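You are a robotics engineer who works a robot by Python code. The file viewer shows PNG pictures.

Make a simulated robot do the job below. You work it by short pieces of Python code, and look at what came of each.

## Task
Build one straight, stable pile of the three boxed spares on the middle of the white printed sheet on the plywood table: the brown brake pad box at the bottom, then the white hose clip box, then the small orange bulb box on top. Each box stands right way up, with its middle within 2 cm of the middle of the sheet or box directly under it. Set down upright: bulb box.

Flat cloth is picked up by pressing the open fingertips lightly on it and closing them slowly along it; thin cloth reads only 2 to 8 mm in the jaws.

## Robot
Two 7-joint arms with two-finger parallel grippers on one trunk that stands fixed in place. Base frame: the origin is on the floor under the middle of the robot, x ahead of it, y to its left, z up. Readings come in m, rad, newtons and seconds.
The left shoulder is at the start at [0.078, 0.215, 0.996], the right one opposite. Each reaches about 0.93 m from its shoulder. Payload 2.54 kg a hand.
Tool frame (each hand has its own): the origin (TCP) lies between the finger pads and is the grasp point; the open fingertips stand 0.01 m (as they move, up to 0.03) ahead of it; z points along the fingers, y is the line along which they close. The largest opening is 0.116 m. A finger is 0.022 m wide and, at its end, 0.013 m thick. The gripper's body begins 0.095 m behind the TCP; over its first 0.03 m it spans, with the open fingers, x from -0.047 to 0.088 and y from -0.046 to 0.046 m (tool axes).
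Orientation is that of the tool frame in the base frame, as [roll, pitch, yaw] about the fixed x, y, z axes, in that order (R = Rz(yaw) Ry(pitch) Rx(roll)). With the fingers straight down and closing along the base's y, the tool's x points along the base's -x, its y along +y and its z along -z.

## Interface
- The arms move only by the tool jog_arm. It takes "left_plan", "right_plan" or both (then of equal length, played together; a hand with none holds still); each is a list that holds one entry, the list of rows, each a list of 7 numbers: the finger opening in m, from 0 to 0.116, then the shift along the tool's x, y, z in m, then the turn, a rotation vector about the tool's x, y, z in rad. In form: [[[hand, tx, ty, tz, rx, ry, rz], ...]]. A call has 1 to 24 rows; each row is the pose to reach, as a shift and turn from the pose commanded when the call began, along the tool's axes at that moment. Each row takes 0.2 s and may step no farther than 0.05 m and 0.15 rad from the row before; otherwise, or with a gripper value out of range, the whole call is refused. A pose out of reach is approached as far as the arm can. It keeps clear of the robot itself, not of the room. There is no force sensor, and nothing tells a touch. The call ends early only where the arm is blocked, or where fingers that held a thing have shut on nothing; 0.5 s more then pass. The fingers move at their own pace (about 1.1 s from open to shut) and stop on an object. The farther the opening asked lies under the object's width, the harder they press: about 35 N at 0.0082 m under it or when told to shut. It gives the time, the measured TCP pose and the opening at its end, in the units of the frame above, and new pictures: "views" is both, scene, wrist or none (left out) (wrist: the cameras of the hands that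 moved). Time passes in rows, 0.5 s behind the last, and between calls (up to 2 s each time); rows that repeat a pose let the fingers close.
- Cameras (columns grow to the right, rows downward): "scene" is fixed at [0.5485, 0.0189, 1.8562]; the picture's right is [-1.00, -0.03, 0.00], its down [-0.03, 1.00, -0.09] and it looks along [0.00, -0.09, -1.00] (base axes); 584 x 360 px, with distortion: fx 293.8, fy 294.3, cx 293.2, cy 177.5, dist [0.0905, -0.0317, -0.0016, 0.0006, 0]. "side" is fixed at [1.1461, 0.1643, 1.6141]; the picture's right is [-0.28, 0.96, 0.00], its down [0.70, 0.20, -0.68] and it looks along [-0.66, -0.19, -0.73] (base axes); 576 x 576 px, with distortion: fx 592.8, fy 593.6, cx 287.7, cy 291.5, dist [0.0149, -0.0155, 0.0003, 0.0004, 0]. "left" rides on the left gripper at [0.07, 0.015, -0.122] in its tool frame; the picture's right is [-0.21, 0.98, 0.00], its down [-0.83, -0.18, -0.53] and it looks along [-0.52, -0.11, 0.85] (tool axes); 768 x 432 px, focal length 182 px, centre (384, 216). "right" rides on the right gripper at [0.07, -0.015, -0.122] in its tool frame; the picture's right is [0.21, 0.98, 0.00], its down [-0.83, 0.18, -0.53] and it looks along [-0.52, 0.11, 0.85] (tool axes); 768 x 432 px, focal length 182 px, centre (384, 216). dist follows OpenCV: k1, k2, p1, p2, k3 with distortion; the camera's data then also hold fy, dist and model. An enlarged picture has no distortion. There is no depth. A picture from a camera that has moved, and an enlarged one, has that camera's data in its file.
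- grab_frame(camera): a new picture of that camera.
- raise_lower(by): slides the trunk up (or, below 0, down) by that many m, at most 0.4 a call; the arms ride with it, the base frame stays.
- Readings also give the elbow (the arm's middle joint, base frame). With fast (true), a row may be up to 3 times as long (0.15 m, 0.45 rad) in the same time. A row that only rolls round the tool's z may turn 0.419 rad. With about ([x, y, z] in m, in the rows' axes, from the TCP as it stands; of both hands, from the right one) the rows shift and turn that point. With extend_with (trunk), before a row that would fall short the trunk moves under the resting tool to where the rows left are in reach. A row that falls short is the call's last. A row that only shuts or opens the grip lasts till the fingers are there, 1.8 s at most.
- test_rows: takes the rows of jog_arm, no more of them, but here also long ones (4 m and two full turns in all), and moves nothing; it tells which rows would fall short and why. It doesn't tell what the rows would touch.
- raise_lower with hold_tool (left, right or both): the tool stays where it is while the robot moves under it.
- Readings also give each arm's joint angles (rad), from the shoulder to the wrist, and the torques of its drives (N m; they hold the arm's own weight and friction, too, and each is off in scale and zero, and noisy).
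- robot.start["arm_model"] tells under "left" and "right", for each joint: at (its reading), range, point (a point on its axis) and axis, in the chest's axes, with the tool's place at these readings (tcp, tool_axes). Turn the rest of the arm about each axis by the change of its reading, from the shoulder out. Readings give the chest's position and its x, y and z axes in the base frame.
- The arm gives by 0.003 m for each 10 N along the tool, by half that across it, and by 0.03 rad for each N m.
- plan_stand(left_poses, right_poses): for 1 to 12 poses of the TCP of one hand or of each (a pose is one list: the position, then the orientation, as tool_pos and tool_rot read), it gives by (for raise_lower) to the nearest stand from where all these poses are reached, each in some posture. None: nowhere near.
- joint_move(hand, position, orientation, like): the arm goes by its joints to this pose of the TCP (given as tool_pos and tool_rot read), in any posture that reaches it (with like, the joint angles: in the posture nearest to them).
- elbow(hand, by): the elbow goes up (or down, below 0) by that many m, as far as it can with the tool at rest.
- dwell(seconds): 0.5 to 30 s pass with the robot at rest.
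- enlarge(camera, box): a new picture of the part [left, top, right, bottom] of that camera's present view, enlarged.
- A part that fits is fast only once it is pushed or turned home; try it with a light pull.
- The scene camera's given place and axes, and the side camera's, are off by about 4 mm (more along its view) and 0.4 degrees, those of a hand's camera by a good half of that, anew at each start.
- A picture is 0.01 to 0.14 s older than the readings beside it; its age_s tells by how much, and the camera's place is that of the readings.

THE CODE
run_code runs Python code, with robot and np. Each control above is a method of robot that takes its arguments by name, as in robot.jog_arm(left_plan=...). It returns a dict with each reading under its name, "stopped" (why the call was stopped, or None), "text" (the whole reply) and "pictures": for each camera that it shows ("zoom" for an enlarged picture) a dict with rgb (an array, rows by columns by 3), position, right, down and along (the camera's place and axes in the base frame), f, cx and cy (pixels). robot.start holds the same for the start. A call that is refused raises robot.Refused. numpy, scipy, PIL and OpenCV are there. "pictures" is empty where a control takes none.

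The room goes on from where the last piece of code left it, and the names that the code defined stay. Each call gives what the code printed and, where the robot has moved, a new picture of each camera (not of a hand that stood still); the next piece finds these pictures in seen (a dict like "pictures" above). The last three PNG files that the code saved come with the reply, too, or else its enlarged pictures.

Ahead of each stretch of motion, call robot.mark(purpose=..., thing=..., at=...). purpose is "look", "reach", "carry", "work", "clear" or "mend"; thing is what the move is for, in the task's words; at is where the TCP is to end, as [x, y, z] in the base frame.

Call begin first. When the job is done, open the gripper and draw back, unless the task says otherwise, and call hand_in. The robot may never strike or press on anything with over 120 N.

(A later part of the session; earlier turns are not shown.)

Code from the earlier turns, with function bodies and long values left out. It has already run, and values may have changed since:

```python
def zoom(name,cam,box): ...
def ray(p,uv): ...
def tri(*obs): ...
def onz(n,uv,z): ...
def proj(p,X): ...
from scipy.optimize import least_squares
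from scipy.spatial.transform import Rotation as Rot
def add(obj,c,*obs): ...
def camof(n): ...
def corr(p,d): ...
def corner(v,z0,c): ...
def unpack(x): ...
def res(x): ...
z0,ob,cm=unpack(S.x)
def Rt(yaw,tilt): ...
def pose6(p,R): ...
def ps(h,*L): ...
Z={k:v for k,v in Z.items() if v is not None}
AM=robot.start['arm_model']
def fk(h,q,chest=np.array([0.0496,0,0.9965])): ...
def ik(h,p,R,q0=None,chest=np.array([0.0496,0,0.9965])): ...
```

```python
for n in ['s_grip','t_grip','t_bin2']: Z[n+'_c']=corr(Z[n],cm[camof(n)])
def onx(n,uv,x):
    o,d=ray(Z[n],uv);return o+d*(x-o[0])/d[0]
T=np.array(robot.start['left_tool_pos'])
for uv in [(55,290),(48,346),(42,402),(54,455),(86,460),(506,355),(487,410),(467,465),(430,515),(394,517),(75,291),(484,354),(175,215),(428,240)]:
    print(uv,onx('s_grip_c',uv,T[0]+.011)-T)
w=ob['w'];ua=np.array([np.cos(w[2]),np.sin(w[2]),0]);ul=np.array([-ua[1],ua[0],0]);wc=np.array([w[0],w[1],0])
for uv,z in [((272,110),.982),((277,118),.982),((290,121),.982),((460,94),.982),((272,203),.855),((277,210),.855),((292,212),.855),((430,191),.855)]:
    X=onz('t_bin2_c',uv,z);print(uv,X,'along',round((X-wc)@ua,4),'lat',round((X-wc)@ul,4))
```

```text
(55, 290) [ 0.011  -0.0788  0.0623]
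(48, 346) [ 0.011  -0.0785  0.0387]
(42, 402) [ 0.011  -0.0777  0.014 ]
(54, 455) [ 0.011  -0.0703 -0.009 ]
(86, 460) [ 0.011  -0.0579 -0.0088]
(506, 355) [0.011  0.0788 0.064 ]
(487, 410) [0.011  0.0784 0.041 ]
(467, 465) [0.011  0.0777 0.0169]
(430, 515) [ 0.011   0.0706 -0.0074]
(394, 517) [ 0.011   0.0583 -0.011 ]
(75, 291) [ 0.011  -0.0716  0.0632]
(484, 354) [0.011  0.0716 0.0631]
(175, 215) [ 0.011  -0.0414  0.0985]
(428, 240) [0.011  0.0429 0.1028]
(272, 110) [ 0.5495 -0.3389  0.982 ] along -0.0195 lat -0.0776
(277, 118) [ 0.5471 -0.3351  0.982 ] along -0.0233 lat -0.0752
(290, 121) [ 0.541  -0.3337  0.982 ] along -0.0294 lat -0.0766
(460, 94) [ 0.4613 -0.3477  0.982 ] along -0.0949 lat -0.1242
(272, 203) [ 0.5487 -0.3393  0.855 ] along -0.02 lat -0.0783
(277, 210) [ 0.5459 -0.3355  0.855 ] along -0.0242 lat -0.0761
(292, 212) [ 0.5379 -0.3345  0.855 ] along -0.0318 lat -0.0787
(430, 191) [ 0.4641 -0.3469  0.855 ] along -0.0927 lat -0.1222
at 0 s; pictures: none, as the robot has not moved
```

```python
from scipy.spatial.transform import Slerp
CMD={'left':dict(p=np.array(robot.start['left_tool_pos']),R=Rot.from_euler('xyz',robot.start['left_tool_rot']).as_matrix(),g=0.116)}
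def curve(pts,rad):
    pts=[np.array(p,float) for p in pts];out=[pts[0]]
    for i in range(1,len(pts)-1):
        a,b,c=pts[i-1:i+2];r=rad[i-1];r=(r,r) if np.isscalar(r) else r
        s=b+(a-b)/np.linalg.norm(a-b)*r[0];e=b+(c-b)/np.linalg.norm(c-b)*r[1]
        for t in np.linspace(0,1,30):out.append((1-t)**2*s+2*t*(1-t)*b+t*t*e)
    out.append(pts[-1]);out=np.array(out)
    s=np.r_[0,np.cumsum(np.linalg.norm(np.diff(out,axis=0),axis=1))]
    return out,s
def sm(u):u=np.clip(u,0,1);return u*u*(3-2*u)
def plan(pts,rad,n,R1=None,g1=None,rw=(0,0),gw=(0,0),ramp=(.3,.35),start=None):
    # rw, gw: metres at the start and the end of the path over which turn / grip stay unchanged
    c=start or CMD['left'];C,s=curve([c['p']]+list(pts),rad);L=s[-1]
    t=np.linspace(0,1,2001);v=np.minimum(1,np.minimum(t/ramp[0],(1-t)/ramp[1]))+.02;d=np.cumsum(v);d=(d-d[0])/(d[-1]-d[0])*L
    R1=c['R'] if R1 is None else R1;g1=c['g'] if g1 is None else g1
    sl=Slerp([0,1],Rot.from_matrix([c['R'],R1]));out=[]
    for k in range(1,n+1):
        a=np.interp(k/n,t,d);p=np.array([np.interp(a,s,C[:,j]) for j in range(3)])
        out.append(dict(p=p,R=sl(sm((a-rw[0])/(L-rw[0]-rw[1]))).as_matrix(),g=c['g']+(g1-c['g'])*sm((a-gw[0])/(L-gw[0]-gw[1]))))
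    return out
def rows(tr):
    c=CMD['left']
    return [[float(min(w['g'],.116))]+list(map(float,c['R'].T@(w['p']-c['p'])))+list(map(float,Rot.from_matrix(c['R'].T@w['R']).as_rotvec())) for w in tr]
def check(tr,show=False):
    pr=CMD['left'];ms=mr=0
    for w in tr:
        ms=max(ms,np.linalg.norm(w['p']-pr['p']));mr=max(mr,Rot.from_matrix(pr['R'].T@w['R']).magnitude());pr=w
        if show:print(w['p'],yt(w['R']),round(w['g'],4))
    r=robot.test_rows(left_plan=[rows(tr)]);print('max step',round(ms,4),round(mr,3),r['text']);return r
def yt(R):
    e=Rot.from_matrix(R@np.diag([-1.,1,-1])).as_euler('xyz',degrees=True);return np.round([e[2],-e[1],e[0]],2)
def go(tr,**k):
    global last
    last=robot.jog_arm(left_plan=[rows(tr)],**k);CMD['left']=dict(tr[-1])
    print(last['text']);print('stopped',last['stopped'],'err',np.array(last['left_tool_pos'])-tr[-1]['p'],'yaw/tilt/roll',yt(Rot.from_euler('xyz',last['left_tool_rot']).as_matrix()))
    return last
gb=np.array([.630,.0746,.897])
tr=plan([[gb[0],gb[1],1.02],gb],[(.12,.06)],14,R1=Rt(0,0),rw=(0,.06))
r=check(tr,True);print({k:v for k,v in r.items() if k!='pictures'})
```

```text
[0.4515 0.1765 1.1201] [ 0.03 -0.06 -0.03] 0.116
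[0.4618 0.1706 1.1143] [ 0.03 -0.06 -0.03] 0.116
[0.4787 0.161  1.1048] [ 0.03 -0.05 -0.03] 0.116
[0.502  0.1477 1.0918] [ 0.03 -0.05 -0.03] 0.116
[0.5297 0.1319 1.0762] [ 0.02 -0.04 -0.02] 0.116
[0.5572 0.1162 1.0599] [ 0.02 -0.03 -0.02] 0.116
[0.5834 0.1012 1.0409] [ 0.01 -0.02 -0.01] 0.116
[0.6069 0.0878 1.0177] [ 0.01 -0.01 -0.01] 0.116
[0.6245 0.0777 0.9886] [ 0. -0. -0.] 0.116
[0.63   0.0746 0.9568] [ 0. -0.  0.] 0.116
[0.63   0.0746 0.9311] [ 0. -0.  0.] 0.116
[0.63   0.0746 0.9126] [ 0. -0.  0.] 0.116
[0.63   0.0746 0.9012] [ 0. -0.  0.] 0.116
[0.63   0.0746 0.897 ] [ 0. -0.  0.] 0.116
max step 0.0357 0.0 every row is in reach
{'stopped': None, 'text': 'every row is in reach', 'every row is in reach': ''}
at 0 s; pictures: scene, side
```

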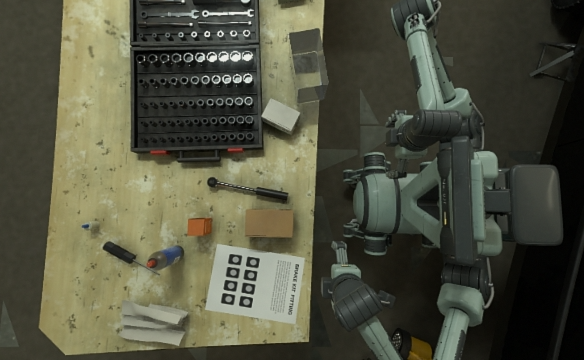

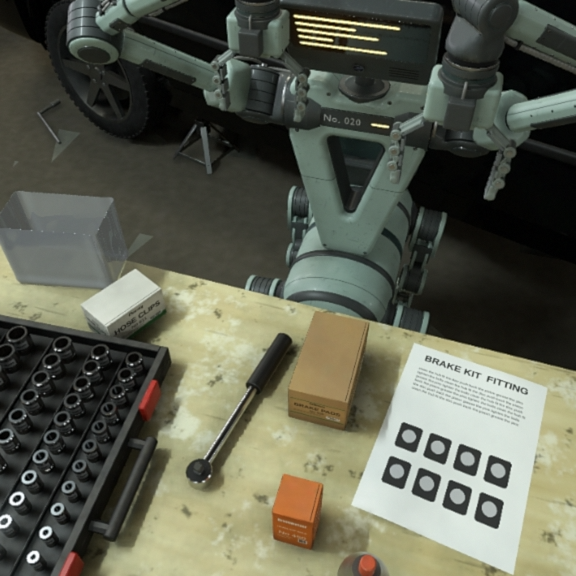

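```python
robot.mark(purpose='reach',thing='brown brake pad box',at=gb.tolist())
go(tr)
```

```text
t: 3.3
left_tool_pos: [0.6286, 0.0764, 0.8977]
left_tool_rot: [-3.141, -0.001, -3.141]
left_grip_width: 0.1158
left_joint angles: [2.009, 0.339, -1.908, 1.239, -1.124, 1.545, -2.316]
left_joint torques: [26.71, 1.44, 6.07, -4.69, -0.01, 0.05, 0.02]
left_elbow: [0.3832, 0.3113, 1.1356]
right_tool_pos: [0.3081, -0.1301, 1.1073]
right_tool_rot: [-3.141, 0.001, 3.141]
right_grip_width: 0.1162
right_joint angles: [2.295, 0.716, -1.251, 1.937, -0.689, 2.011, -1.614]
right_joint torques: [9.28, -2.5, 5.3, -5.59, -0.01, 0.02, -0.05]
right_elbow: [0.2791, -0.431, 1.1834]
left joints allow a turn about the tool's z of: [0.698, -5.585]
trunk travel left (down, up): [-0.233, 0.056]
chest position: [0.0496, -0.0002, 0.9964]
chest axes: [[1.0, 0.0, 0.0001], [0.0, 1.0, 0.0], [-0.0001, 0.0, 1.0]]
stopped None err [-0.0014  0.0018  0.0007] yaw/tilt/roll [ 0.03 -0.06 -0.03]
at 3 s; pictures: scene, left, side
```

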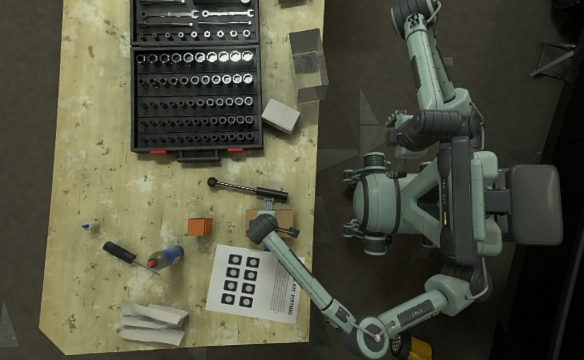

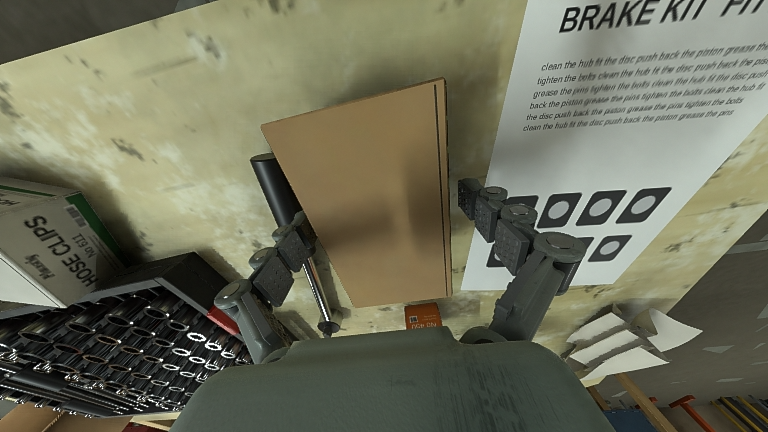

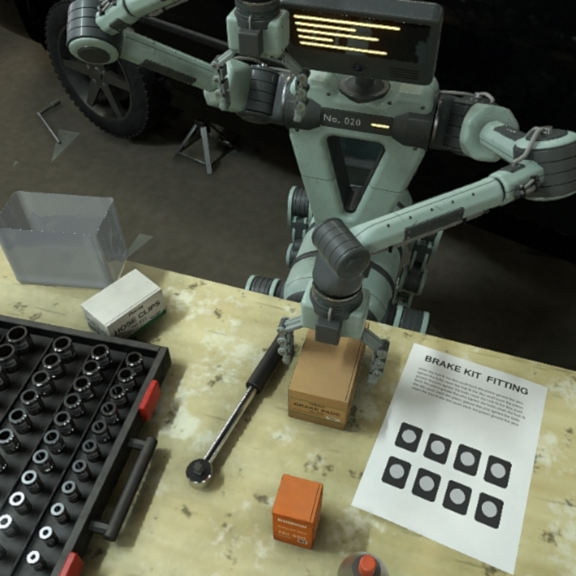

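```python
Z['l1']=seen['left'];Z['l1_c']=corr(Z['l1'],cm['left'])
for c,uv in [((-1,-1,1),(260,125)),((-1,1,1),(444,77)),((1,1,1),(452,296)),((1,-1,1),(353,307))]:
    print(c,onz('l1_c',uv,z0+ob['b'][5]),corner(ob['b'],z0,c),proj(Z['l1_c'],corner(ob['b'],z0,c)))
print(onz('l1_c',(461,290),z0),corner(ob['sh'],z0,(1,-1,0)),onz('l1_c',(608,289),z0),corner(ob['sh'],z0,(1,1,0)))
zoom('s_g1','side',[260,290,410,440])
```

```text
(-1, -1, 1) [0.555  0.0328 0.9238] [0.5555 0.0323 0.9238] [259.7156 126.3915]
(-1, 1, 1) [0.5553 0.1162 0.9238] [0.5555 0.1169 0.9238] [445.9111  77.0865]
(1, 1, 1) [0.7037 0.1162 0.9238] [0.7041 0.1169 0.9238] [452.8796 296.1805]
(1, -1, 1) [0.7017 0.0312 0.9238] [0.7041 0.0324 0.9238] [355.1182 308.3804]
[0.8073 0.1493 0.8499] [0.8078 0.1487 0.8499] [0.8485 0.3541 0.8499] [0.8373 0.3553 0.8499]
s_g1 (576, 576, 3) {'position': array([1.1461, 0.1643, 1.6141]), 'right': array([-0.2771,  0.9608,  0.    ]), 'down': array([ 0.7021,  0.2025, -0.6827]), 'along': array([-0.656 , -0.1892, -0.7307]), 'f': 2278.2, 'cx': 106.3, 'cy': 6.3, 'age_s': 0.076}
at 3 s; pictures: s_g1.png
```

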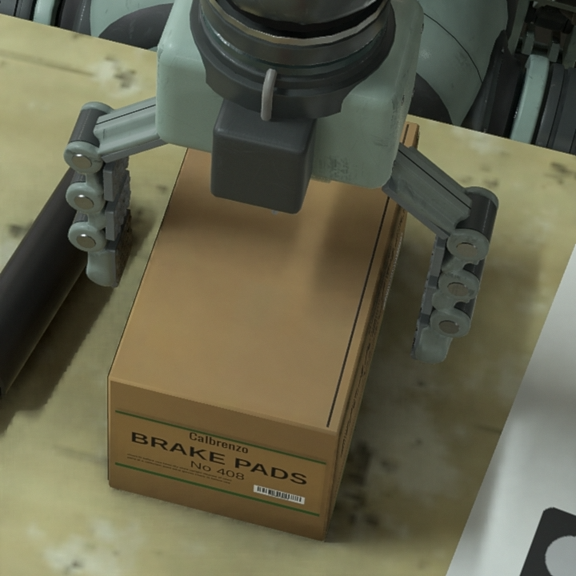

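```python
def grip(g):
    c=CMD['left'];return go([dict(p=c['p'],R=c['R'],g=g)])
grip(.072)
pb=np.array([ob['sh'][0],ob['sh'][1],gb[2]+.0005]);ysh=np.degrees(ob['sh'][2])
tr=plan([gb+[0,0,.06],pb+[0,0,.06],pb+[0,0,.008]],[(.04,.06),(.06,.035)],15,R1=Rt(ysh,0),rw=(.04,.04))
check(tr,True)
```

```text
t: 4.2
left_tool_pos: [0.6293, 0.0747, 0.898]
left_tool_rot: [-3.138, 0.0, -3.14]
left_grip_width: 0.0849
left_joint angles: [2.009, 0.339, -1.904, 1.241, -1.122, 1.543, -2.316]
left_joint torques: [26.3, 2.88, 4.86, -3.98, -0.58, 0.38, 0.01]
left_elbow: [0.3851, 0.3136, 1.1308]
right_tool_pos: [0.3079, -0.1302, 1.1073]
right_tool_rot: [-3.141, 0.001, 3.141]
right_grip_width: 0.1162
right_joint angles: [2.295, 0.716, -1.251, 1.937, -0.689, 2.011, -1.614]
right_joint torques: [9.11, -1.97, 5.33, -5.51, -0.01, 0.02, -0.06]
right_elbow: [0.2791, -0.431, 1.1834]
left joints allow a turn about the tool's z of: [0.698, -5.585]
trunk travel left (down, up): [-0.233, 0.056]
chest position: [0.0495, -0.0003, 0.9964]
chest axes: [[1.0, 0.0, 0.0002], [0.0, 1.0, 0.0002], [-0.0002, -0.0002, 1.0]]
stopped None err [-0.0007  0.0001  0.001 ] yaw/tilt/roll [ 0.09 -0.   -0.21]
[0.63   0.0746 0.9006] [ 0. -0.  0.] 0.072
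[0.63   0.0746 0.9101] [ 0. -0.  0.] 0.072
[0.6302 0.0754 0.9255] [ 0. -0.  0.] 0.072
[0.6325 0.0854 0.944 ] [-0.06 -0.    0.  ] 0.072
[0.6379 0.1088 0.9549] [-0.72 -0.    0.  ] 0.072
[0.6441 0.1354 0.9572] [-1.96 -0.    0.  ] 0.072
[0.6503 0.1621 0.9572] [-3.54 -0.    0.  ] 0.072
[0.6565 0.1888 0.9573] [-5.19 -0.    0.  ] 0.072
[0.6627 0.2156 0.9573] [-6.67 -0.    0.  ] 0.072
[0.6689 0.242  0.9548] [-7.72 -0.    0.  ] 0.072
[0.6737 0.2629 0.9455] [-8.1 -0.   0. ] 0.072
[0.6759 0.2721 0.9301] [-8.11 -0.    0.  ] 0.072
[0.6761 0.2729 0.9168] [-8.11 -0.    0.  ] 0.072
[0.6761 0.2729 0.9086] [-8.11 -0.    0.  ] 0.072
[0.6761 0.2729 0.9055] [-8.11 -0.    0.  ] 0.072
max step 0.0274 0.029 every row is in reach
at 4 s; pictures: scene, left, side
```

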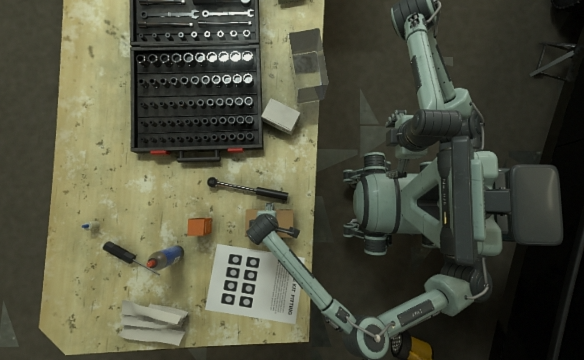

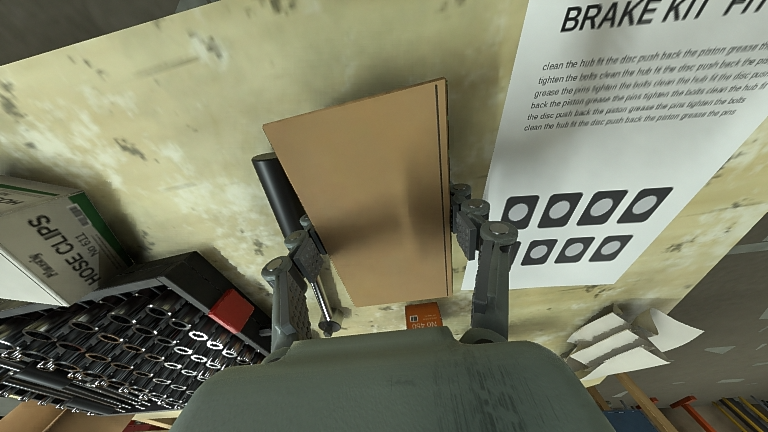

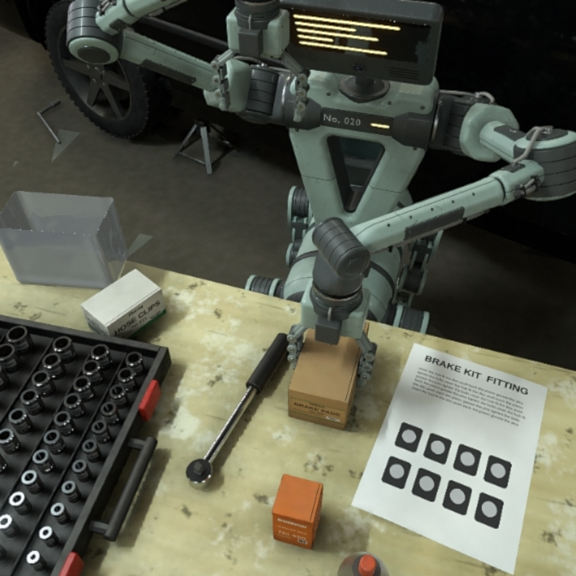

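```python
pb=np.array([ob['sh'][0]+.0003,ob['sh'][1],gb[2]+.0002])
tr=plan([gb+[0,0,.06],pb+[0,0,.06],pb],[(.04,.06),(.06,.035)],17,R1=Rt(ysh,0),rw=(.04,.04),ramp=(.3,.45))
robot.mark(purpose='carry',thing='brown brake pad box',at=pb.tolist())
go(tr)
zoom('s_p1','side',[330,330,576,576])
```

```text
t: 7.9
left_tool_pos: [0.6753, 0.273, 0.8975]
left_tool_rot: [-3.14, -0.001, 3.001]
left_grip_width: 0.0849
left_joint angles: [1.97, 0.59, -1.922, 1.058, -1.225, 1.63, -2.862]
left_joint torques: [32.58, -2.51, 6.9, -2.9, -0.14, 0.06, 0.12]
left_elbow: [0.3563, 0.3915, 1.1071]
right_tool_pos: [0.3076, -0.1294, 1.1076]
right_tool_rot: [-3.141, 0.001, 3.141]
right_grip_width: 0.1162
right_joint angles: [2.293, 0.716, -1.251, 1.939, -0.689, 2.009, -1.614]
right_joint torques: [8.89, -1.61, 5.26, -5.39, -0.02, -0.01, -0.06]
right_elbow: [0.2791, -0.431, 1.1834]
left joints allow a turn about the tool's z of: [0.175, -5.934]
trunk travel left (down, up): [-0.233, 0.056]
chest position: [0.0487, -0.0011, 0.9969]
chest axes: [[1.0, 0.0, -0.001], [0.0, 1.0, -0.0003], [0.001, 0.0003, 1.0]]
stopped None err [-0.0011  0.0001  0.0003] yaw/tilt/roll [-8.06 -0.06 -0.09]
s_p1 (576, 576, 3) {'position': array([1.1461, 0.1643, 1.6141]), 'right': array([-0.2771,  0.9608,  0.    ]), 'down': array([ 0.7021,  0.2025, -0.6827]), 'along': array([-0.656 , -0.1892, -0.7307]), 'f': 1392.1, 'cx': -98.9, 'cy': -89.6, 'age_s': 0.095}
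at 8 s; pictures: scene, left, side, s_p1.png
```

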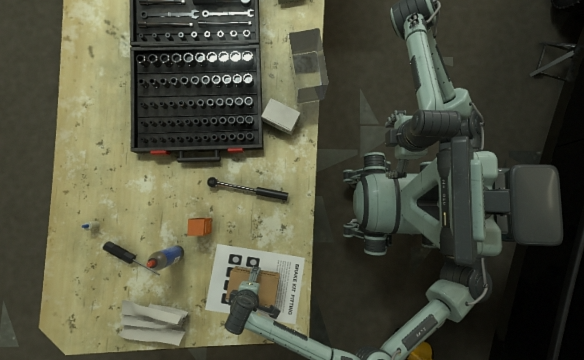

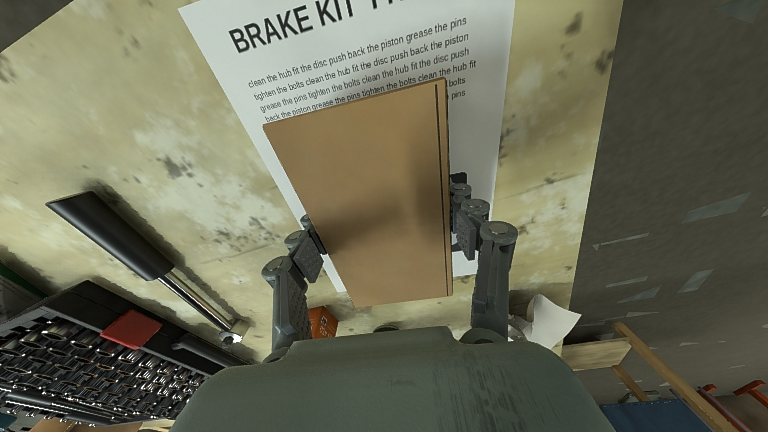

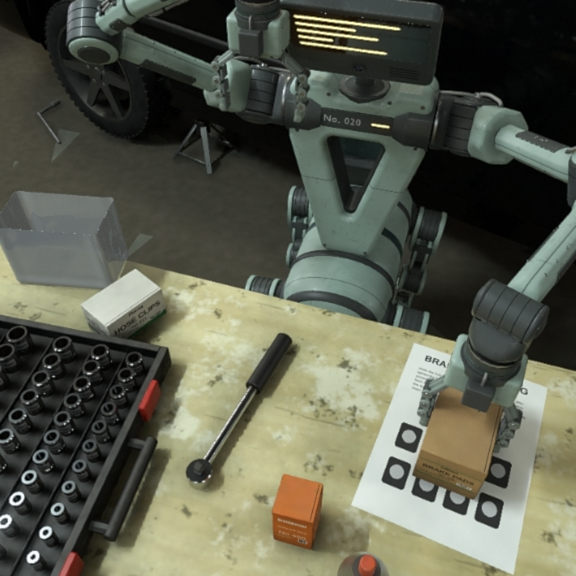

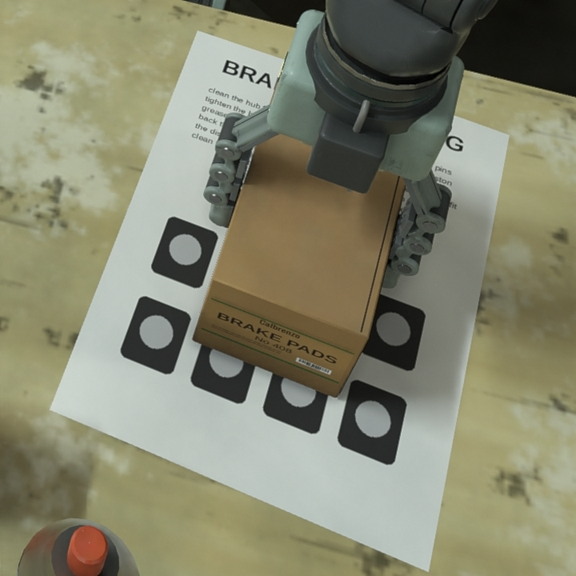

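```python
Z['s_p1_c']=corr(Z['s_p1'],cm['side'])
vb=np.r_[ob['sh'][:3],ob['b'][3:]]
for c in [(1,-1,0),(1,1,0),(1,-1,1),(1,1,1)]:print(c,proj(Z['s_p1_c'],corner(vb,z0,c)))
yw=np.degrees(ob['w'][2]);Rw=Rt(yw,35)
gw=np.array([ob['w'][0],ob['w'][1],.888])
pre=gw-Rw[:,2]*.085
st=dict(CMD['left']);st['g']=.108
tr=plan([pb+[0,0,.11],gw-Rw[:,2]*.15,pre],[(.055,.10),(.12,.05)],22,R1=Rw,g1=.088,rw=(.08,.03),gw=(.2,.2),start=st,ramp=(.25,.3))
check(tr,True)
```

```text
(1, -1, 0) [194.252 340.142]
(1, 1, 0) [339.7858 398.3371]
(1, -1, 1) [214.8418 277.68  ]
(1, 1, 1) [371.7892 338.1128]
[0.6764 0.2729 0.9017] [-8.11 -0.    0.  ] 0.108
[0.6764 0.2729 0.9135] [-8.11 -0.    0.  ] 0.108
[0.6764 0.2729 0.9326] [-8.11 -0.    0.  ] 0.108
[0.6762 0.2725 0.959 ] [-8.11 -0.    0.  ] 0.108
[0.6717 0.2572 0.9878] [-8.15  0.08 -0.01] 0.108
[0.6613 0.2223 1.0035] [-8.61  1.   -0.15] 0.108
[0.6497 0.1833 1.0078] [-9.52  2.86 -0.41] 0.108
[0.638  0.144  1.0081] [-10.8    5.47  -0.73] 0.1077
[0.6263 0.1047 1.0084] [-12.35   8.68  -1.04] 0.1054
[0.6146 0.0654 1.0087] [-14.09  12.31  -1.29] 0.1014
[0.6029 0.0261 1.009 ] [-15.96  16.18  -1.43] 0.0967
[ 0.5912 -0.0131  1.0092] [-17.89  20.1   -1.43] 0.0923
[ 0.5795 -0.0524  1.0095] [-19.82  23.91  -1.3 ] 0.0891
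[ 0.5678 -0.0917  1.0098] [-21.66  27.43  -1.05] 0.088
[ 0.5561 -0.131   1.0101] [-23.32  30.46  -0.72] 0.088
[ 0.546  -0.1695  1.0085] [-24.65  32.79  -0.39] 0.088
[ 0.5398 -0.2028  1.0035] [-25.48  34.19  -0.15] 0.088
[ 0.5386 -0.2293  0.9944] [-25.87  34.84  -0.03] 0.088
[ 0.5429 -0.2463  0.9814] [-25.97  35.    -0.  ] 0.088
[ 0.5501 -0.2529  0.9689] [-25.97  35.    -0.  ] 0.088
[ 0.5552 -0.2553  0.9608] [-25.97  35.    -0.  ] 0.088
[ 0.5571 -0.2563  0.9576] [-25.97  35.    -0.  ] 0.088
max step 0.041 0.076 every row is in reach
at 8 s; pictures: scene, side
```

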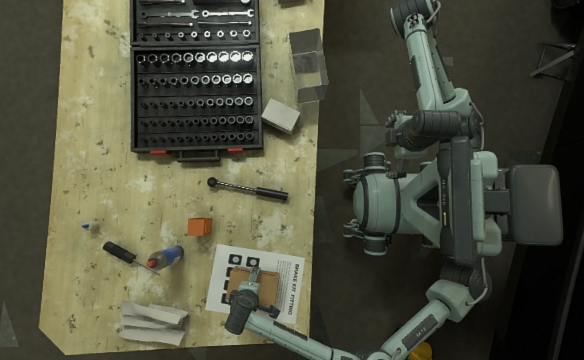

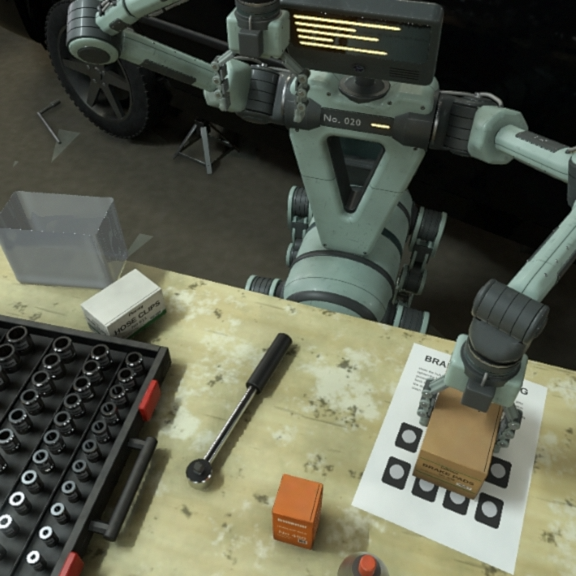

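```python
robot.mark(purpose='clear',thing='brown brake pad box',at=pb.tolist())
grip(.108)
assert last['left_grip_width']>.1
robot.mark(purpose='reach',thing='white hose clip box',at=gw.tolist())
go(tr)
zoom('s_w1','side',[40,160,240,360])
zoom('t_w1','scene',[240,75,350,145])
zoom('l_w1','left',[250,150,550,330])
```

```text
t: 8.9
left_tool_pos: [0.6753, 0.2731, 0.8957]
left_tool_rot: [-3.14, -0.001, 3.001]
left_grip_width: 0.1081
left_joint angles: [1.967, 0.593, -1.922, 1.065, -1.227, 1.625, -2.859]
left_joint torques: [26.71, -1.97, 5.8, -3.1, 0.0, 0.05, 0.07]
left_elbow: [0.3579, 0.3926, 1.1056]
right_tool_pos: [0.3069, -0.1308, 1.108]
right_tool_rot: [-3.141, 0.001, 3.141]
right_grip_width: 0.1162
right_joint angles: [2.293, 0.716, -1.251, 1.939, -0.689, 2.009, -1.614]
right_joint torques: [9.56, -2.52, 5.36, -5.82, 0.02, 0.04, -0.06]
right_elbow: [0.2803, -0.4322, 1.1836]
left joints allow a turn about the tool's z of: [0.175, -5.934]
trunk travel left (down, up): [-0.233, 0.056]
chest position: [0.0478, 0.0002, 0.9966]
chest axes: [[1.0, 0.0, 0.0], [0.0, 1.0, 0.0], [0.0, 0.0, 1.0]]
stopped None err [-0.0011  0.0002 -0.0015] yaw/tilt/roll [-8.06 -0.06 -0.09]
t: 13.6
left_tool_pos: [0.5558, -0.2565, 0.9572]
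left_tool_rot: [3.138, 0.613, 2.688]
left_grip_width: 0.0893
left_joint angles: [2.166, -0.182, -1.784, 1.33, -1.468, 1.117, -2.026]
left_joint torques: [21.69, 9.29, 5.44, -5.94, -1.21, -0.37, 0.08]
left_elbow: [0.3617, 0.1309, 1.1831]
right_tool_pos: [0.3069, -0.1307, 1.1082]
right_tool_rot: [-3.141, 0.001, 3.141]
right_grip_width: 0.1162
right_joint angles: [2.293, 0.716, -1.251, 1.937, -0.689, 2.011, -1.614]
right_joint torques: [8.9, -1.79, 5.35, -5.62, 0.01, 0.02, -0.06]
right_elbow: [0.2827, -0.4343, 1.1842]
left joints allow a turn about the tool's z of: [0.873, -5.061]
trunk travel left (down, up): [-0.233, 0.056]
chest position: [0.0479, 0.0001, 0.9964]
chest axes: [[1.0, 0.0, -0.0001], [0.0, 1.0, 0.0001], [0.0001, -0.0001, 1.0]]
stopped None err [-0.0013 -0.0002 -0.0004] yaw/tilt/roll [-25.99  35.12   0.21]
s_w1 (576, 576, 3) {'position': array([1.1461, 0.1643, 1.6141]), 'right': array([-0.2771,  0.9608,  0.    ]), 'down': array([ 0.7021,  0.2025, -0.6827]), 'along': array([-0.656 , -0.1892, -0.7307]), 'f': 1710.3, 'cx': 713.4, 'cy': 378.6, 'age_s': 0.074}
t_w1 (359, 584, 3) {'position': array([0.5485, 0.0189, 1.8562]), 'right': array([-0.9997, -0.0255,  0.    ]), 'down': array([-0.0254,  0.9953, -0.0931]), 'along': array([ 0.0024, -0.093 , -0.9957]), 'f': 1534.5, 'cx': 282.8, 'cy': 528.0, 'age_s': 0.096}
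l_w1 (432, 768, 3) {'position': array([ 0.4482, -0.1882,  1.0164]), 'right': array([0.5833, 0.8027, 0.1249]), 'down': array([ 0.2538, -0.3261,  0.9107]), 'along': array([ 0.7716, -0.4995, -0.3938]), 'f': 437.7, 'cx': 345.6, 'cy': 158.4, 'age_s': 0.082}
at 14 s; pictures: scene, left, side, s_w1.png, t_w1.png, l_w1.png
```

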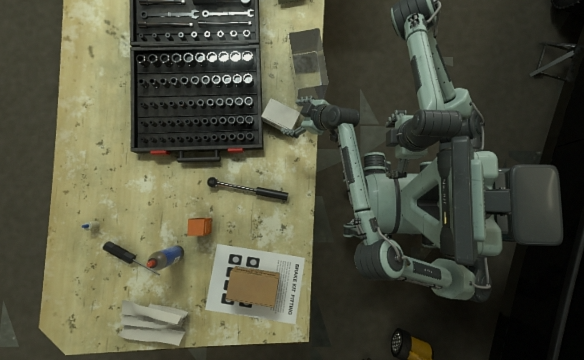

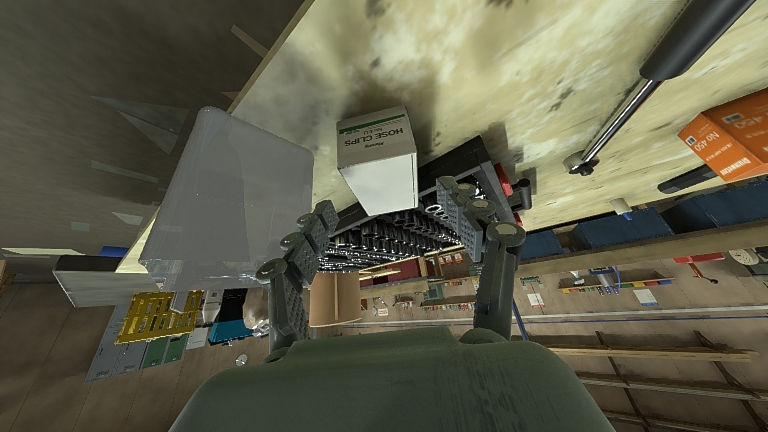

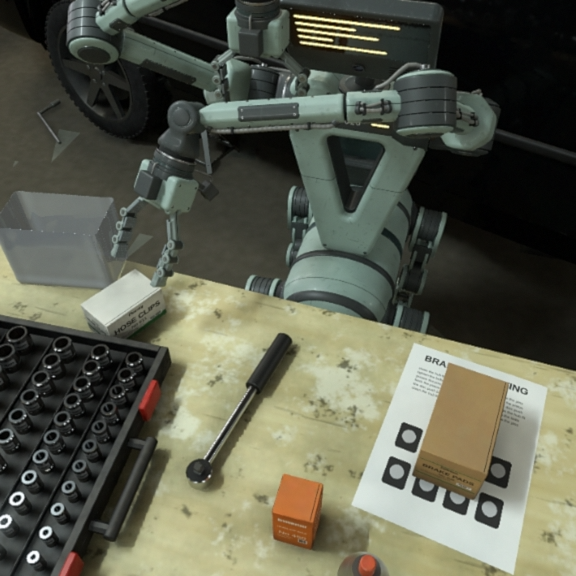

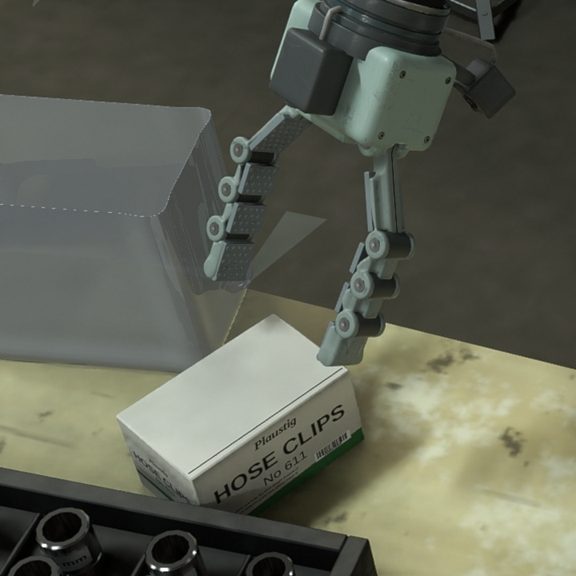

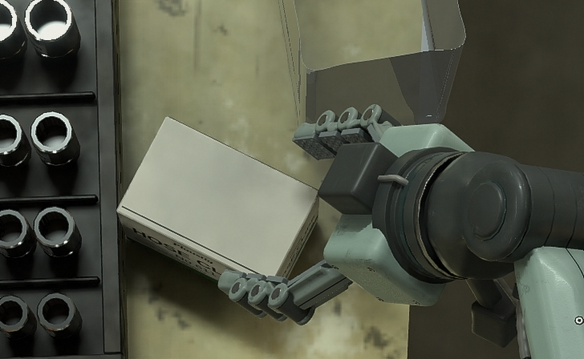

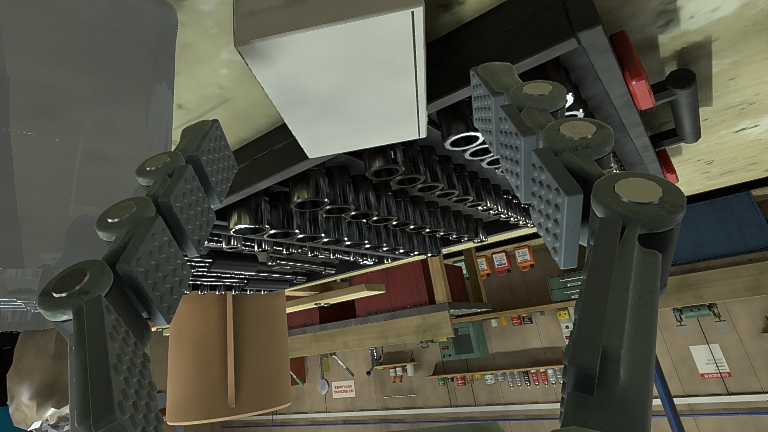

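```python
for n in ['s_w1','t_w1','l_w1']: Z[n+'_c']=corr(Z[n],cm[camof(n)])
Tp=np.array(last['left_tool_pos']);TR=Rot.from_euler('xyz',last['left_tool_rot']).as_matrix()
for c,uv in [((-1,-1,1),(234,45)),((-1,1,1),(425,4)),((1,1,1),(427,137)),((1,-1,1),(309,159))]:
    X=onz('l_w1_c',uv,z0+ob['w'][5]);print(c,X,corner(ob['w'],z0,c),'tool',TR.T@(X-Tp))
print('tub',TR.T@(np.array([.5471,-.3351,.95])-Tp))
for a,b in [((239,151),(371,111)),((227,189),(348,115)),((215,228),(326,120)),((375,243),(275,297)),((359,284),(256,292)),((344,324),(237,288))]:
    X,e=tri(('s_w1_c',a),('t_w1_c',b));print('knuckle',TR.T@(X-Tp),e)
zoom('t_p1','scene',[190,235,320,335])
zoom('s_p1b','side',[330,330,576,576])
tr=plan([gw],[],7,ramp=(.35,.5));check(tr)
```

```text
(-1, -1, 1) [ 0.5363 -0.2859  0.9095] [ 0.5371 -0.2849  0.9095] tool [ 0.0313 -0.0351  0.0362]
(-1, 1, 1) [ 0.5669 -0.2243  0.9095] [ 0.5673 -0.2229  0.9095] tool [0.0309 0.0336 0.0368]
(1, 1, 1) [ 0.6642 -0.2717  0.9095] [ 0.6648 -0.2704  0.9095] tool [-0.0577  0.0335  0.099 ]
(1, -1, 1) [ 0.634  -0.334   0.9095] [ 0.6346 -0.3324  0.9095] tool [-0.0578 -0.0358  0.0989]
tub [-0.0176 -0.0745  0.0209]
knuckle [-0.0096 -0.0595 -0.0526] [0.0007 0.0007]
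knuckle [-0.0099 -0.0583 -0.0297] [0.0003 0.0003]
knuckle [-0.0096 -0.0572 -0.0059] [0.0004 0.0004]
knuckle [-0.013   0.0612 -0.0558] [0.0008 0.0008]
knuckle [-0.0117  0.059  -0.0307] [0.0006 0.0006]
knuckle [-0.0111  0.0577 -0.0062] [0.0003 0.0003]
t_p1 (359, 584, 3) {'position': array([0.5485, 0.0189, 1.8562]), 'right': array([-0.9997, -0.0255,  0.    ]), 'down': array([-0.0254,  0.9953, -0.0931]), 'along': array([ 0.0024, -0.093 , -0.9957]), 'f': 1086.2, 'cx': 431.0, 'cy': -210.1, 'age_s': 0.096}
s_p1b (576, 576, 3) {'position': array([1.1461, 0.1643, 1.6141]), 'right': array([-0.2771,  0.9608,  0.    ]), 'down': array([ 0.7021,  0.2025, -0.6827]), 'along': array([-0.656 , -0.1892, -0.7307]), 'f': 1392.1, 'cx': -98.9, 'cy': -89.6, 'age_s': 0.074}
max step 0.0201 0 every row is in reach
at 14 s; pictures: scene, side, t_p1.png, s_p1b.png
```

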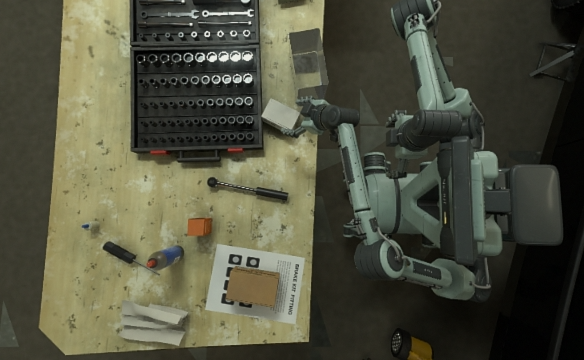

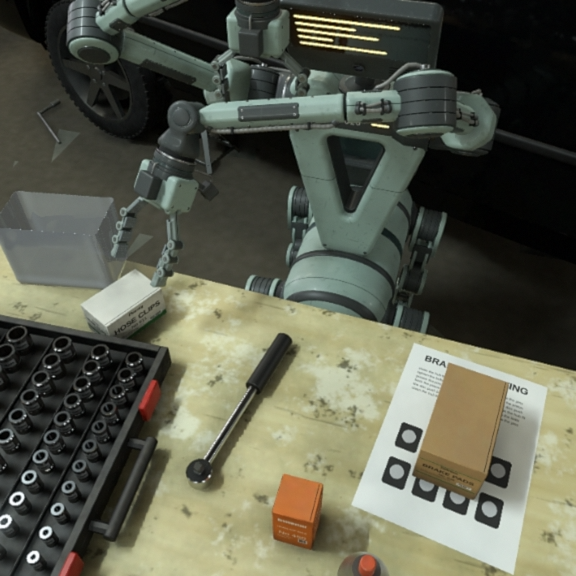

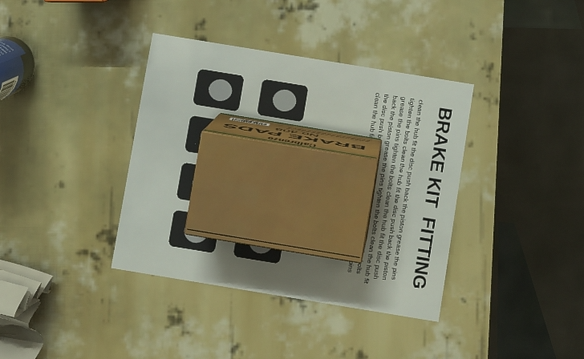

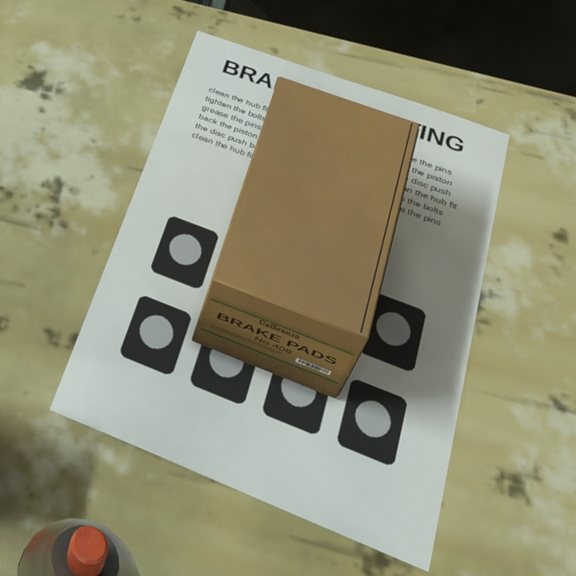

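```python
for n in ['t_p1','s_p1b']: Z[n+'_c']=corr(Z[n],cm[camof(n)])
Q=np.array([tri(('t_p1_c',a),('s_p1b_c',b))[0] for a,b in [((377,157),(277,77)),((361,263),(419,124)),((184,234),(370,337)),((201,129),(213,276))]]);print('brown top',Q,Q.mean(0))
bc=Q.mean(0)
r=go(tr)
if r['stopped'] is None and np.linalg.norm(np.array(r['left_tool_pos'])-gw)<.004:
    grip(.057)
zoom('s_w2','side',[40,160,240,360])
zoom('t_w2','scene',[240,75,350,145])
```

```text
brown top [[0.5978 0.2388 0.9227]
 [0.6094 0.3234 0.9235]
 [0.7562 0.3027 0.9255]
 [0.7447 0.2182 0.9265]] [0.6771 0.2708 0.9246]
t: 15.5
left_tool_pos: [0.5998, -0.2788, 0.8883]
left_tool_rot: [3.138, 0.612, 2.687]
left_grip_width: 0.0893
left_joint angles: [2.019, -0.276, -1.873, 1.169, -1.538, 1.03, -2.07]
left_joint torques: [23.5, 9.17, 5.0, -5.51, -1.23, -0.42, 0.14]
left_elbow: [0.3803, 0.1013, 1.135]
right_tool_pos: [0.3068, -0.1307, 1.1082]
right_tool_rot: [-3.141, 0.001, 3.141]
right_grip_width: 0.1162
right_joint angles: [2.293, 0.716, -1.251, 1.937, -0.689, 2.011, -1.614]
right_joint torques: [8.89, -1.6, 5.36, -5.61, -0.01, 0.0, -0.05]
right_elbow: [0.2827, -0.4343, 1.1842]
left joints allow a turn about the tool's z of: [0.873, -5.061]
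trunk travel left (down, up): [-0.233, 0.056]
chest position: [0.0478, 0.0002, 0.9964]
chest axes: [[1.0, 0.0, 0.0001], [0.0, 1.0, 0.0], [-0.0001, 0.0, 1.0]]
stopped None err [-0.0012 -0.0011  0.0003] yaw/tilt/roll [-26.05  35.07   0.21]
t: 16.4
left_tool_pos: [0.5998, -0.2787, 0.8885]
left_tool_rot: [3.136, 0.612, 2.687]
left_grip_width: 0.0685
left_joint angles: [2.019, -0.276, -1.873, 1.169, -1.538, 1.031, -2.072]
left_joint torques: [23.96, 8.37, 5.4, -5.64, -1.08, -0.39, 0.21]
left_elbow: [0.3803, 0.1013, 1.135]
right_tool_pos: [0.3069, -0.1306, 1.1082]
right_tool_rot: [-3.141, 0.001, 3.141]
right_grip_width: 0.1162
right_joint angles: [2.293, 0.716, -1.251, 1.937, -0.689, 2.011, -1.614]
right_joint torques: [9.28, -2.08, 5.29, -5.53, -0.01, 0.02, -0.06]
right_elbow: [0.2827, -0.4343, 1.1842]
left joints allow a turn about the tool's z of: [0.873, -5.061]
trunk travel left (down, up): [-0.233, 0.056]
chest position: [0.0478, 0.0003, 0.9964]
chest axes: [[1.0, 0.0, 0.0001], [0.0, 1.0, -0.0001], [-0.0001, 0.0001, 1.0]]
stopped None err [-0.0012 -0.001   0.0005] yaw/tilt/roll [-26.05  35.07   0.32]
s_w2 (576, 576, 3) {'position': array([1.1461, 0.1643, 1.6141]), 'right': array([-0.2771,  0.9608,  0.    ]), 'down': array([ 0.7021,  0.2025, -0.6827]), 'along': array([-0.656 , -0.1892, -0.7307]), 'f': 1710.3, 'cx': 713.4, 'cy': 378.6, 'age_s': 0.08}
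t_w2 (359, 584, 3) {'position': array([0.5485, 0.0189, 1.8562]), 'right': array([-0.9997, -0.0255,  0.    ]), 'down': array([-0.0254,  0.9953, -0.0931]), 'along': array([ 0.0024, -0.093 , -0.9957]), 'f': 1534.5, 'cx': 282.8, 'cy': 528.0, 'age_s': 0.102}
at 16 s; pictures: scene, left, side, s_w2.png, t_w2.png
```

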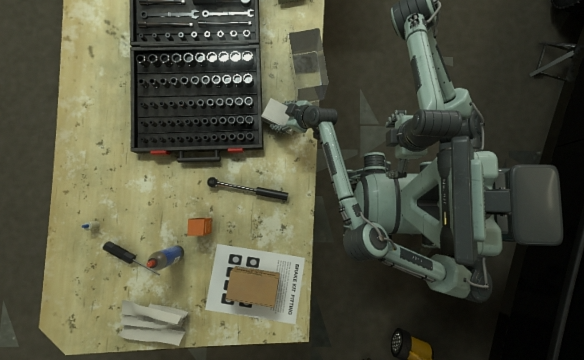

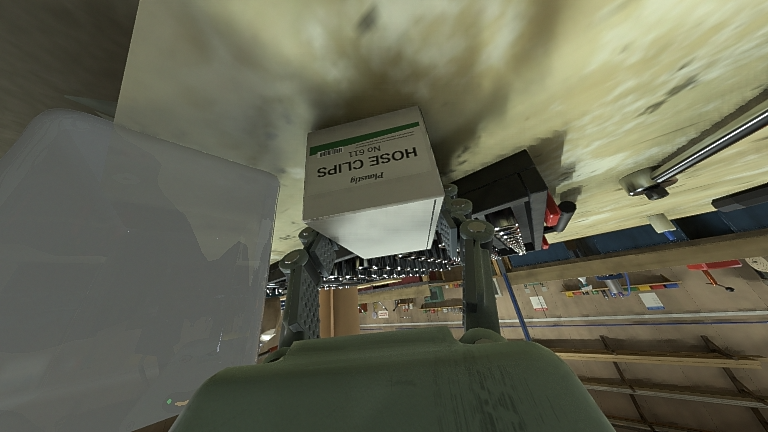

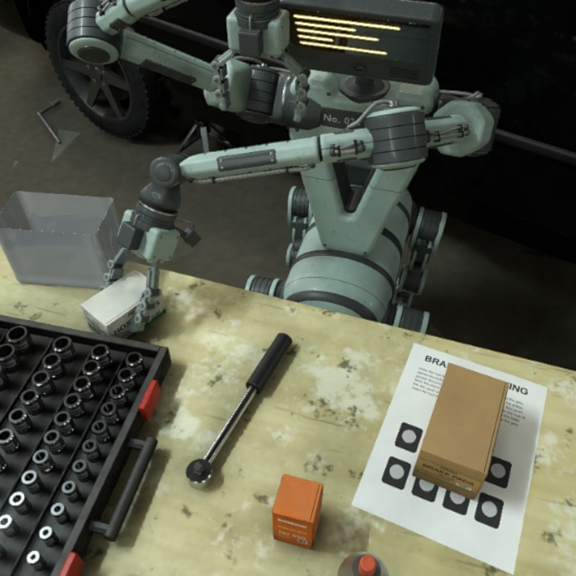

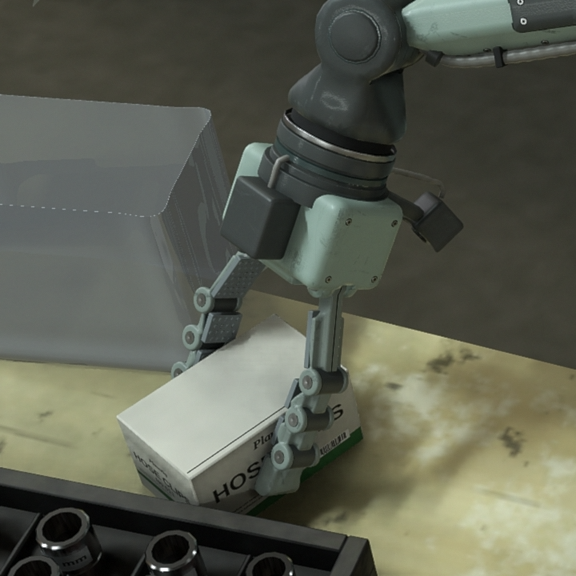

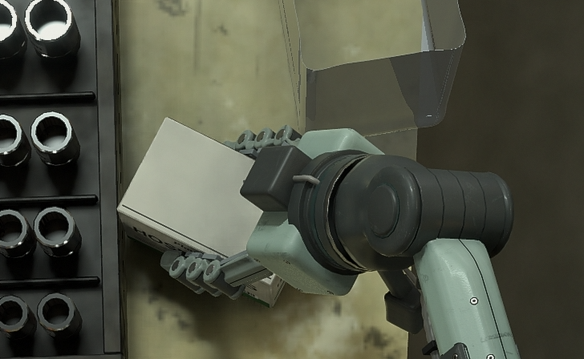

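```python
pw=np.array([.6768,.2720,gw[2]+ob['b'][5]+.0008])
tr=plan([gw+[-.012,.006,.12],pw+[0,0,.05],pw],[(.075,.10),(.06,.03)],24,R1=Rt(ysh,35),rw=(.12,.06),ramp=(.25,.38))
r=check(tr,True)
if r['text'].startswith('every row is in reach'):
    robot.mark(purpose='carry',thing='white hose clip box',at=pw.tolist())
    go(tr)
    zoom('s_p2','side',[390,320,576,506])
    zoom('t_p2','scene',[205,255,305,325])
```

```text
[ 0.6005 -0.2774  0.8921] [-25.97  35.    -0.  ] 0.057
[ 0.5995 -0.2769  0.9029] [-25.97  35.    -0.  ] 0.057
[ 0.5977 -0.276   0.9202] [-25.97  35.    -0.  ] 0.057
[ 0.5954 -0.2743  0.9442] [-25.97  35.    -0.  ] 0.057
[ 0.594  -0.2638  0.9728] [-25.97  35.    -0.  ] 0.057
[ 0.596  -0.2358  0.9968] [-25.96  35.     0.  ] 0.057
[ 0.6012 -0.197   1.0074] [-25.54  35.    -0.  ] 0.057
[ 0.6075 -0.1569  1.009 ] [-24.53  35.    -0.  ] 0.057
[ 0.614  -0.1167  1.0093] [-23.05  35.     0.  ] 0.057
[ 0.6205 -0.0766  1.0097] [-21.22  35.    -0.  ] 0.057
[ 0.627  -0.0364  1.01  ] [-19.15  35.    -0.  ] 0.057
[0.6335 0.0038 1.0104] [-16.97  35.     0.  ] 0.057
[0.64   0.044  1.0107] [-14.79  35.     0.  ] 0.057
[0.6464 0.0841 1.0111] [-12.73  35.     0.  ] 0.057
[0.6529 0.1243 1.0114] [-10.92  35.     0.  ] 0.057
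[0.659  0.1618 1.0118] [-9.55 35.    0.  ] 0.057
[0.6643 0.1949 1.012 ] [-8.67 35.    0.  ] 0.057
[0.669  0.2237 1.012 ] [-8.23 35.    0.  ] 0.057
[0.6729 0.248  1.0085] [-8.11 35.    0.  ] 0.057
[0.6758 0.2656 0.9991] [-8.11 35.    0.  ] 0.057
[0.6768 0.2719 0.9847] [-8.11 35.    0.  ] 0.057
[0.6768 0.272  0.973 ] [-8.11 35.    0.  ] 0.057
[0.6768 0.272  0.9657] [-8.11 35.    0.  ] 0.057
[0.6768 0.272  0.9627] [-8.11 35.    0.  ] 0.057
max step 0.0407 0.038 every row is in reach
t: 21.6
left_tool_pos: [0.6768, 0.2693, 0.9641]
left_tool_rot: [-3.14, 0.612, 2.997]
left_grip_width: 0.0685
left_joint angles: [2.185, 0.929, -1.96, 1.649, -1.529, 1.134, -2.56]
left_joint torques: [22.01, -5.79, 7.31, -4.03, -0.94, -0.7, 0.03]
left_elbow: [0.266, 0.483, 1.1198]
right_tool_pos: [0.307, -0.1307, 1.1082]
right_tool_rot: [-3.141, 0.001, 3.141]
right_grip_width: 0.1162
right_joint angles: [2.293, 0.716, -1.251, 1.937, -0.689, 2.011, -1.614]
right_joint torques: [9.19, -2.49, 5.36, -5.54, -0.01, -0.01, -0.06]
right_elbow: [0.2827, -0.4343, 1.1842]
left joints allow a turn about the tool's z of: [0.349, -5.585]
trunk travel left (down, up): [-0.233, 0.056]
chest position: [0.0479, 0.0002, 0.9965]
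chest axes: [[1.0, 0.0, -0.0001], [0.0, 1.0, 0.0], [0.0001, 0.0, 1.0]]
stopped None err [ 0.     -0.0027  0.0014] yaw/tilt/roll [-8.28 35.07 -0.09]
s_p2 (576, 576, 3) {'position': array([1.1461, 0.1643, 1.6141]), 'right': array([-0.2771,  0.9608,  0.    ]), 'down': array([ 0.7021,  0.2025, -0.6827]), 'along': array([-0.656 , -0.1892, -0.7307]), 'f': 1842.5, 'cx': -317.3, 'cy': -88.1, 'age_s': 0.091}
t_p2 (359, 584, 3) {'position': array([0.5485, 0.0189, 1.8562]), 'right': array([-0.9997, -0.0255,  0.    ]), 'down': array([-0.0254,  0.9953, -0.0931]), 'along': array([ 0.0024, -0.093 , -0.9957]), 'f': 1550.6, 'cx': 491.1, 'cy': -404.0, 'age_s': 0.08}
at 22 s; pictures: scene, left, side, s_p2.png, t_p2.png
```

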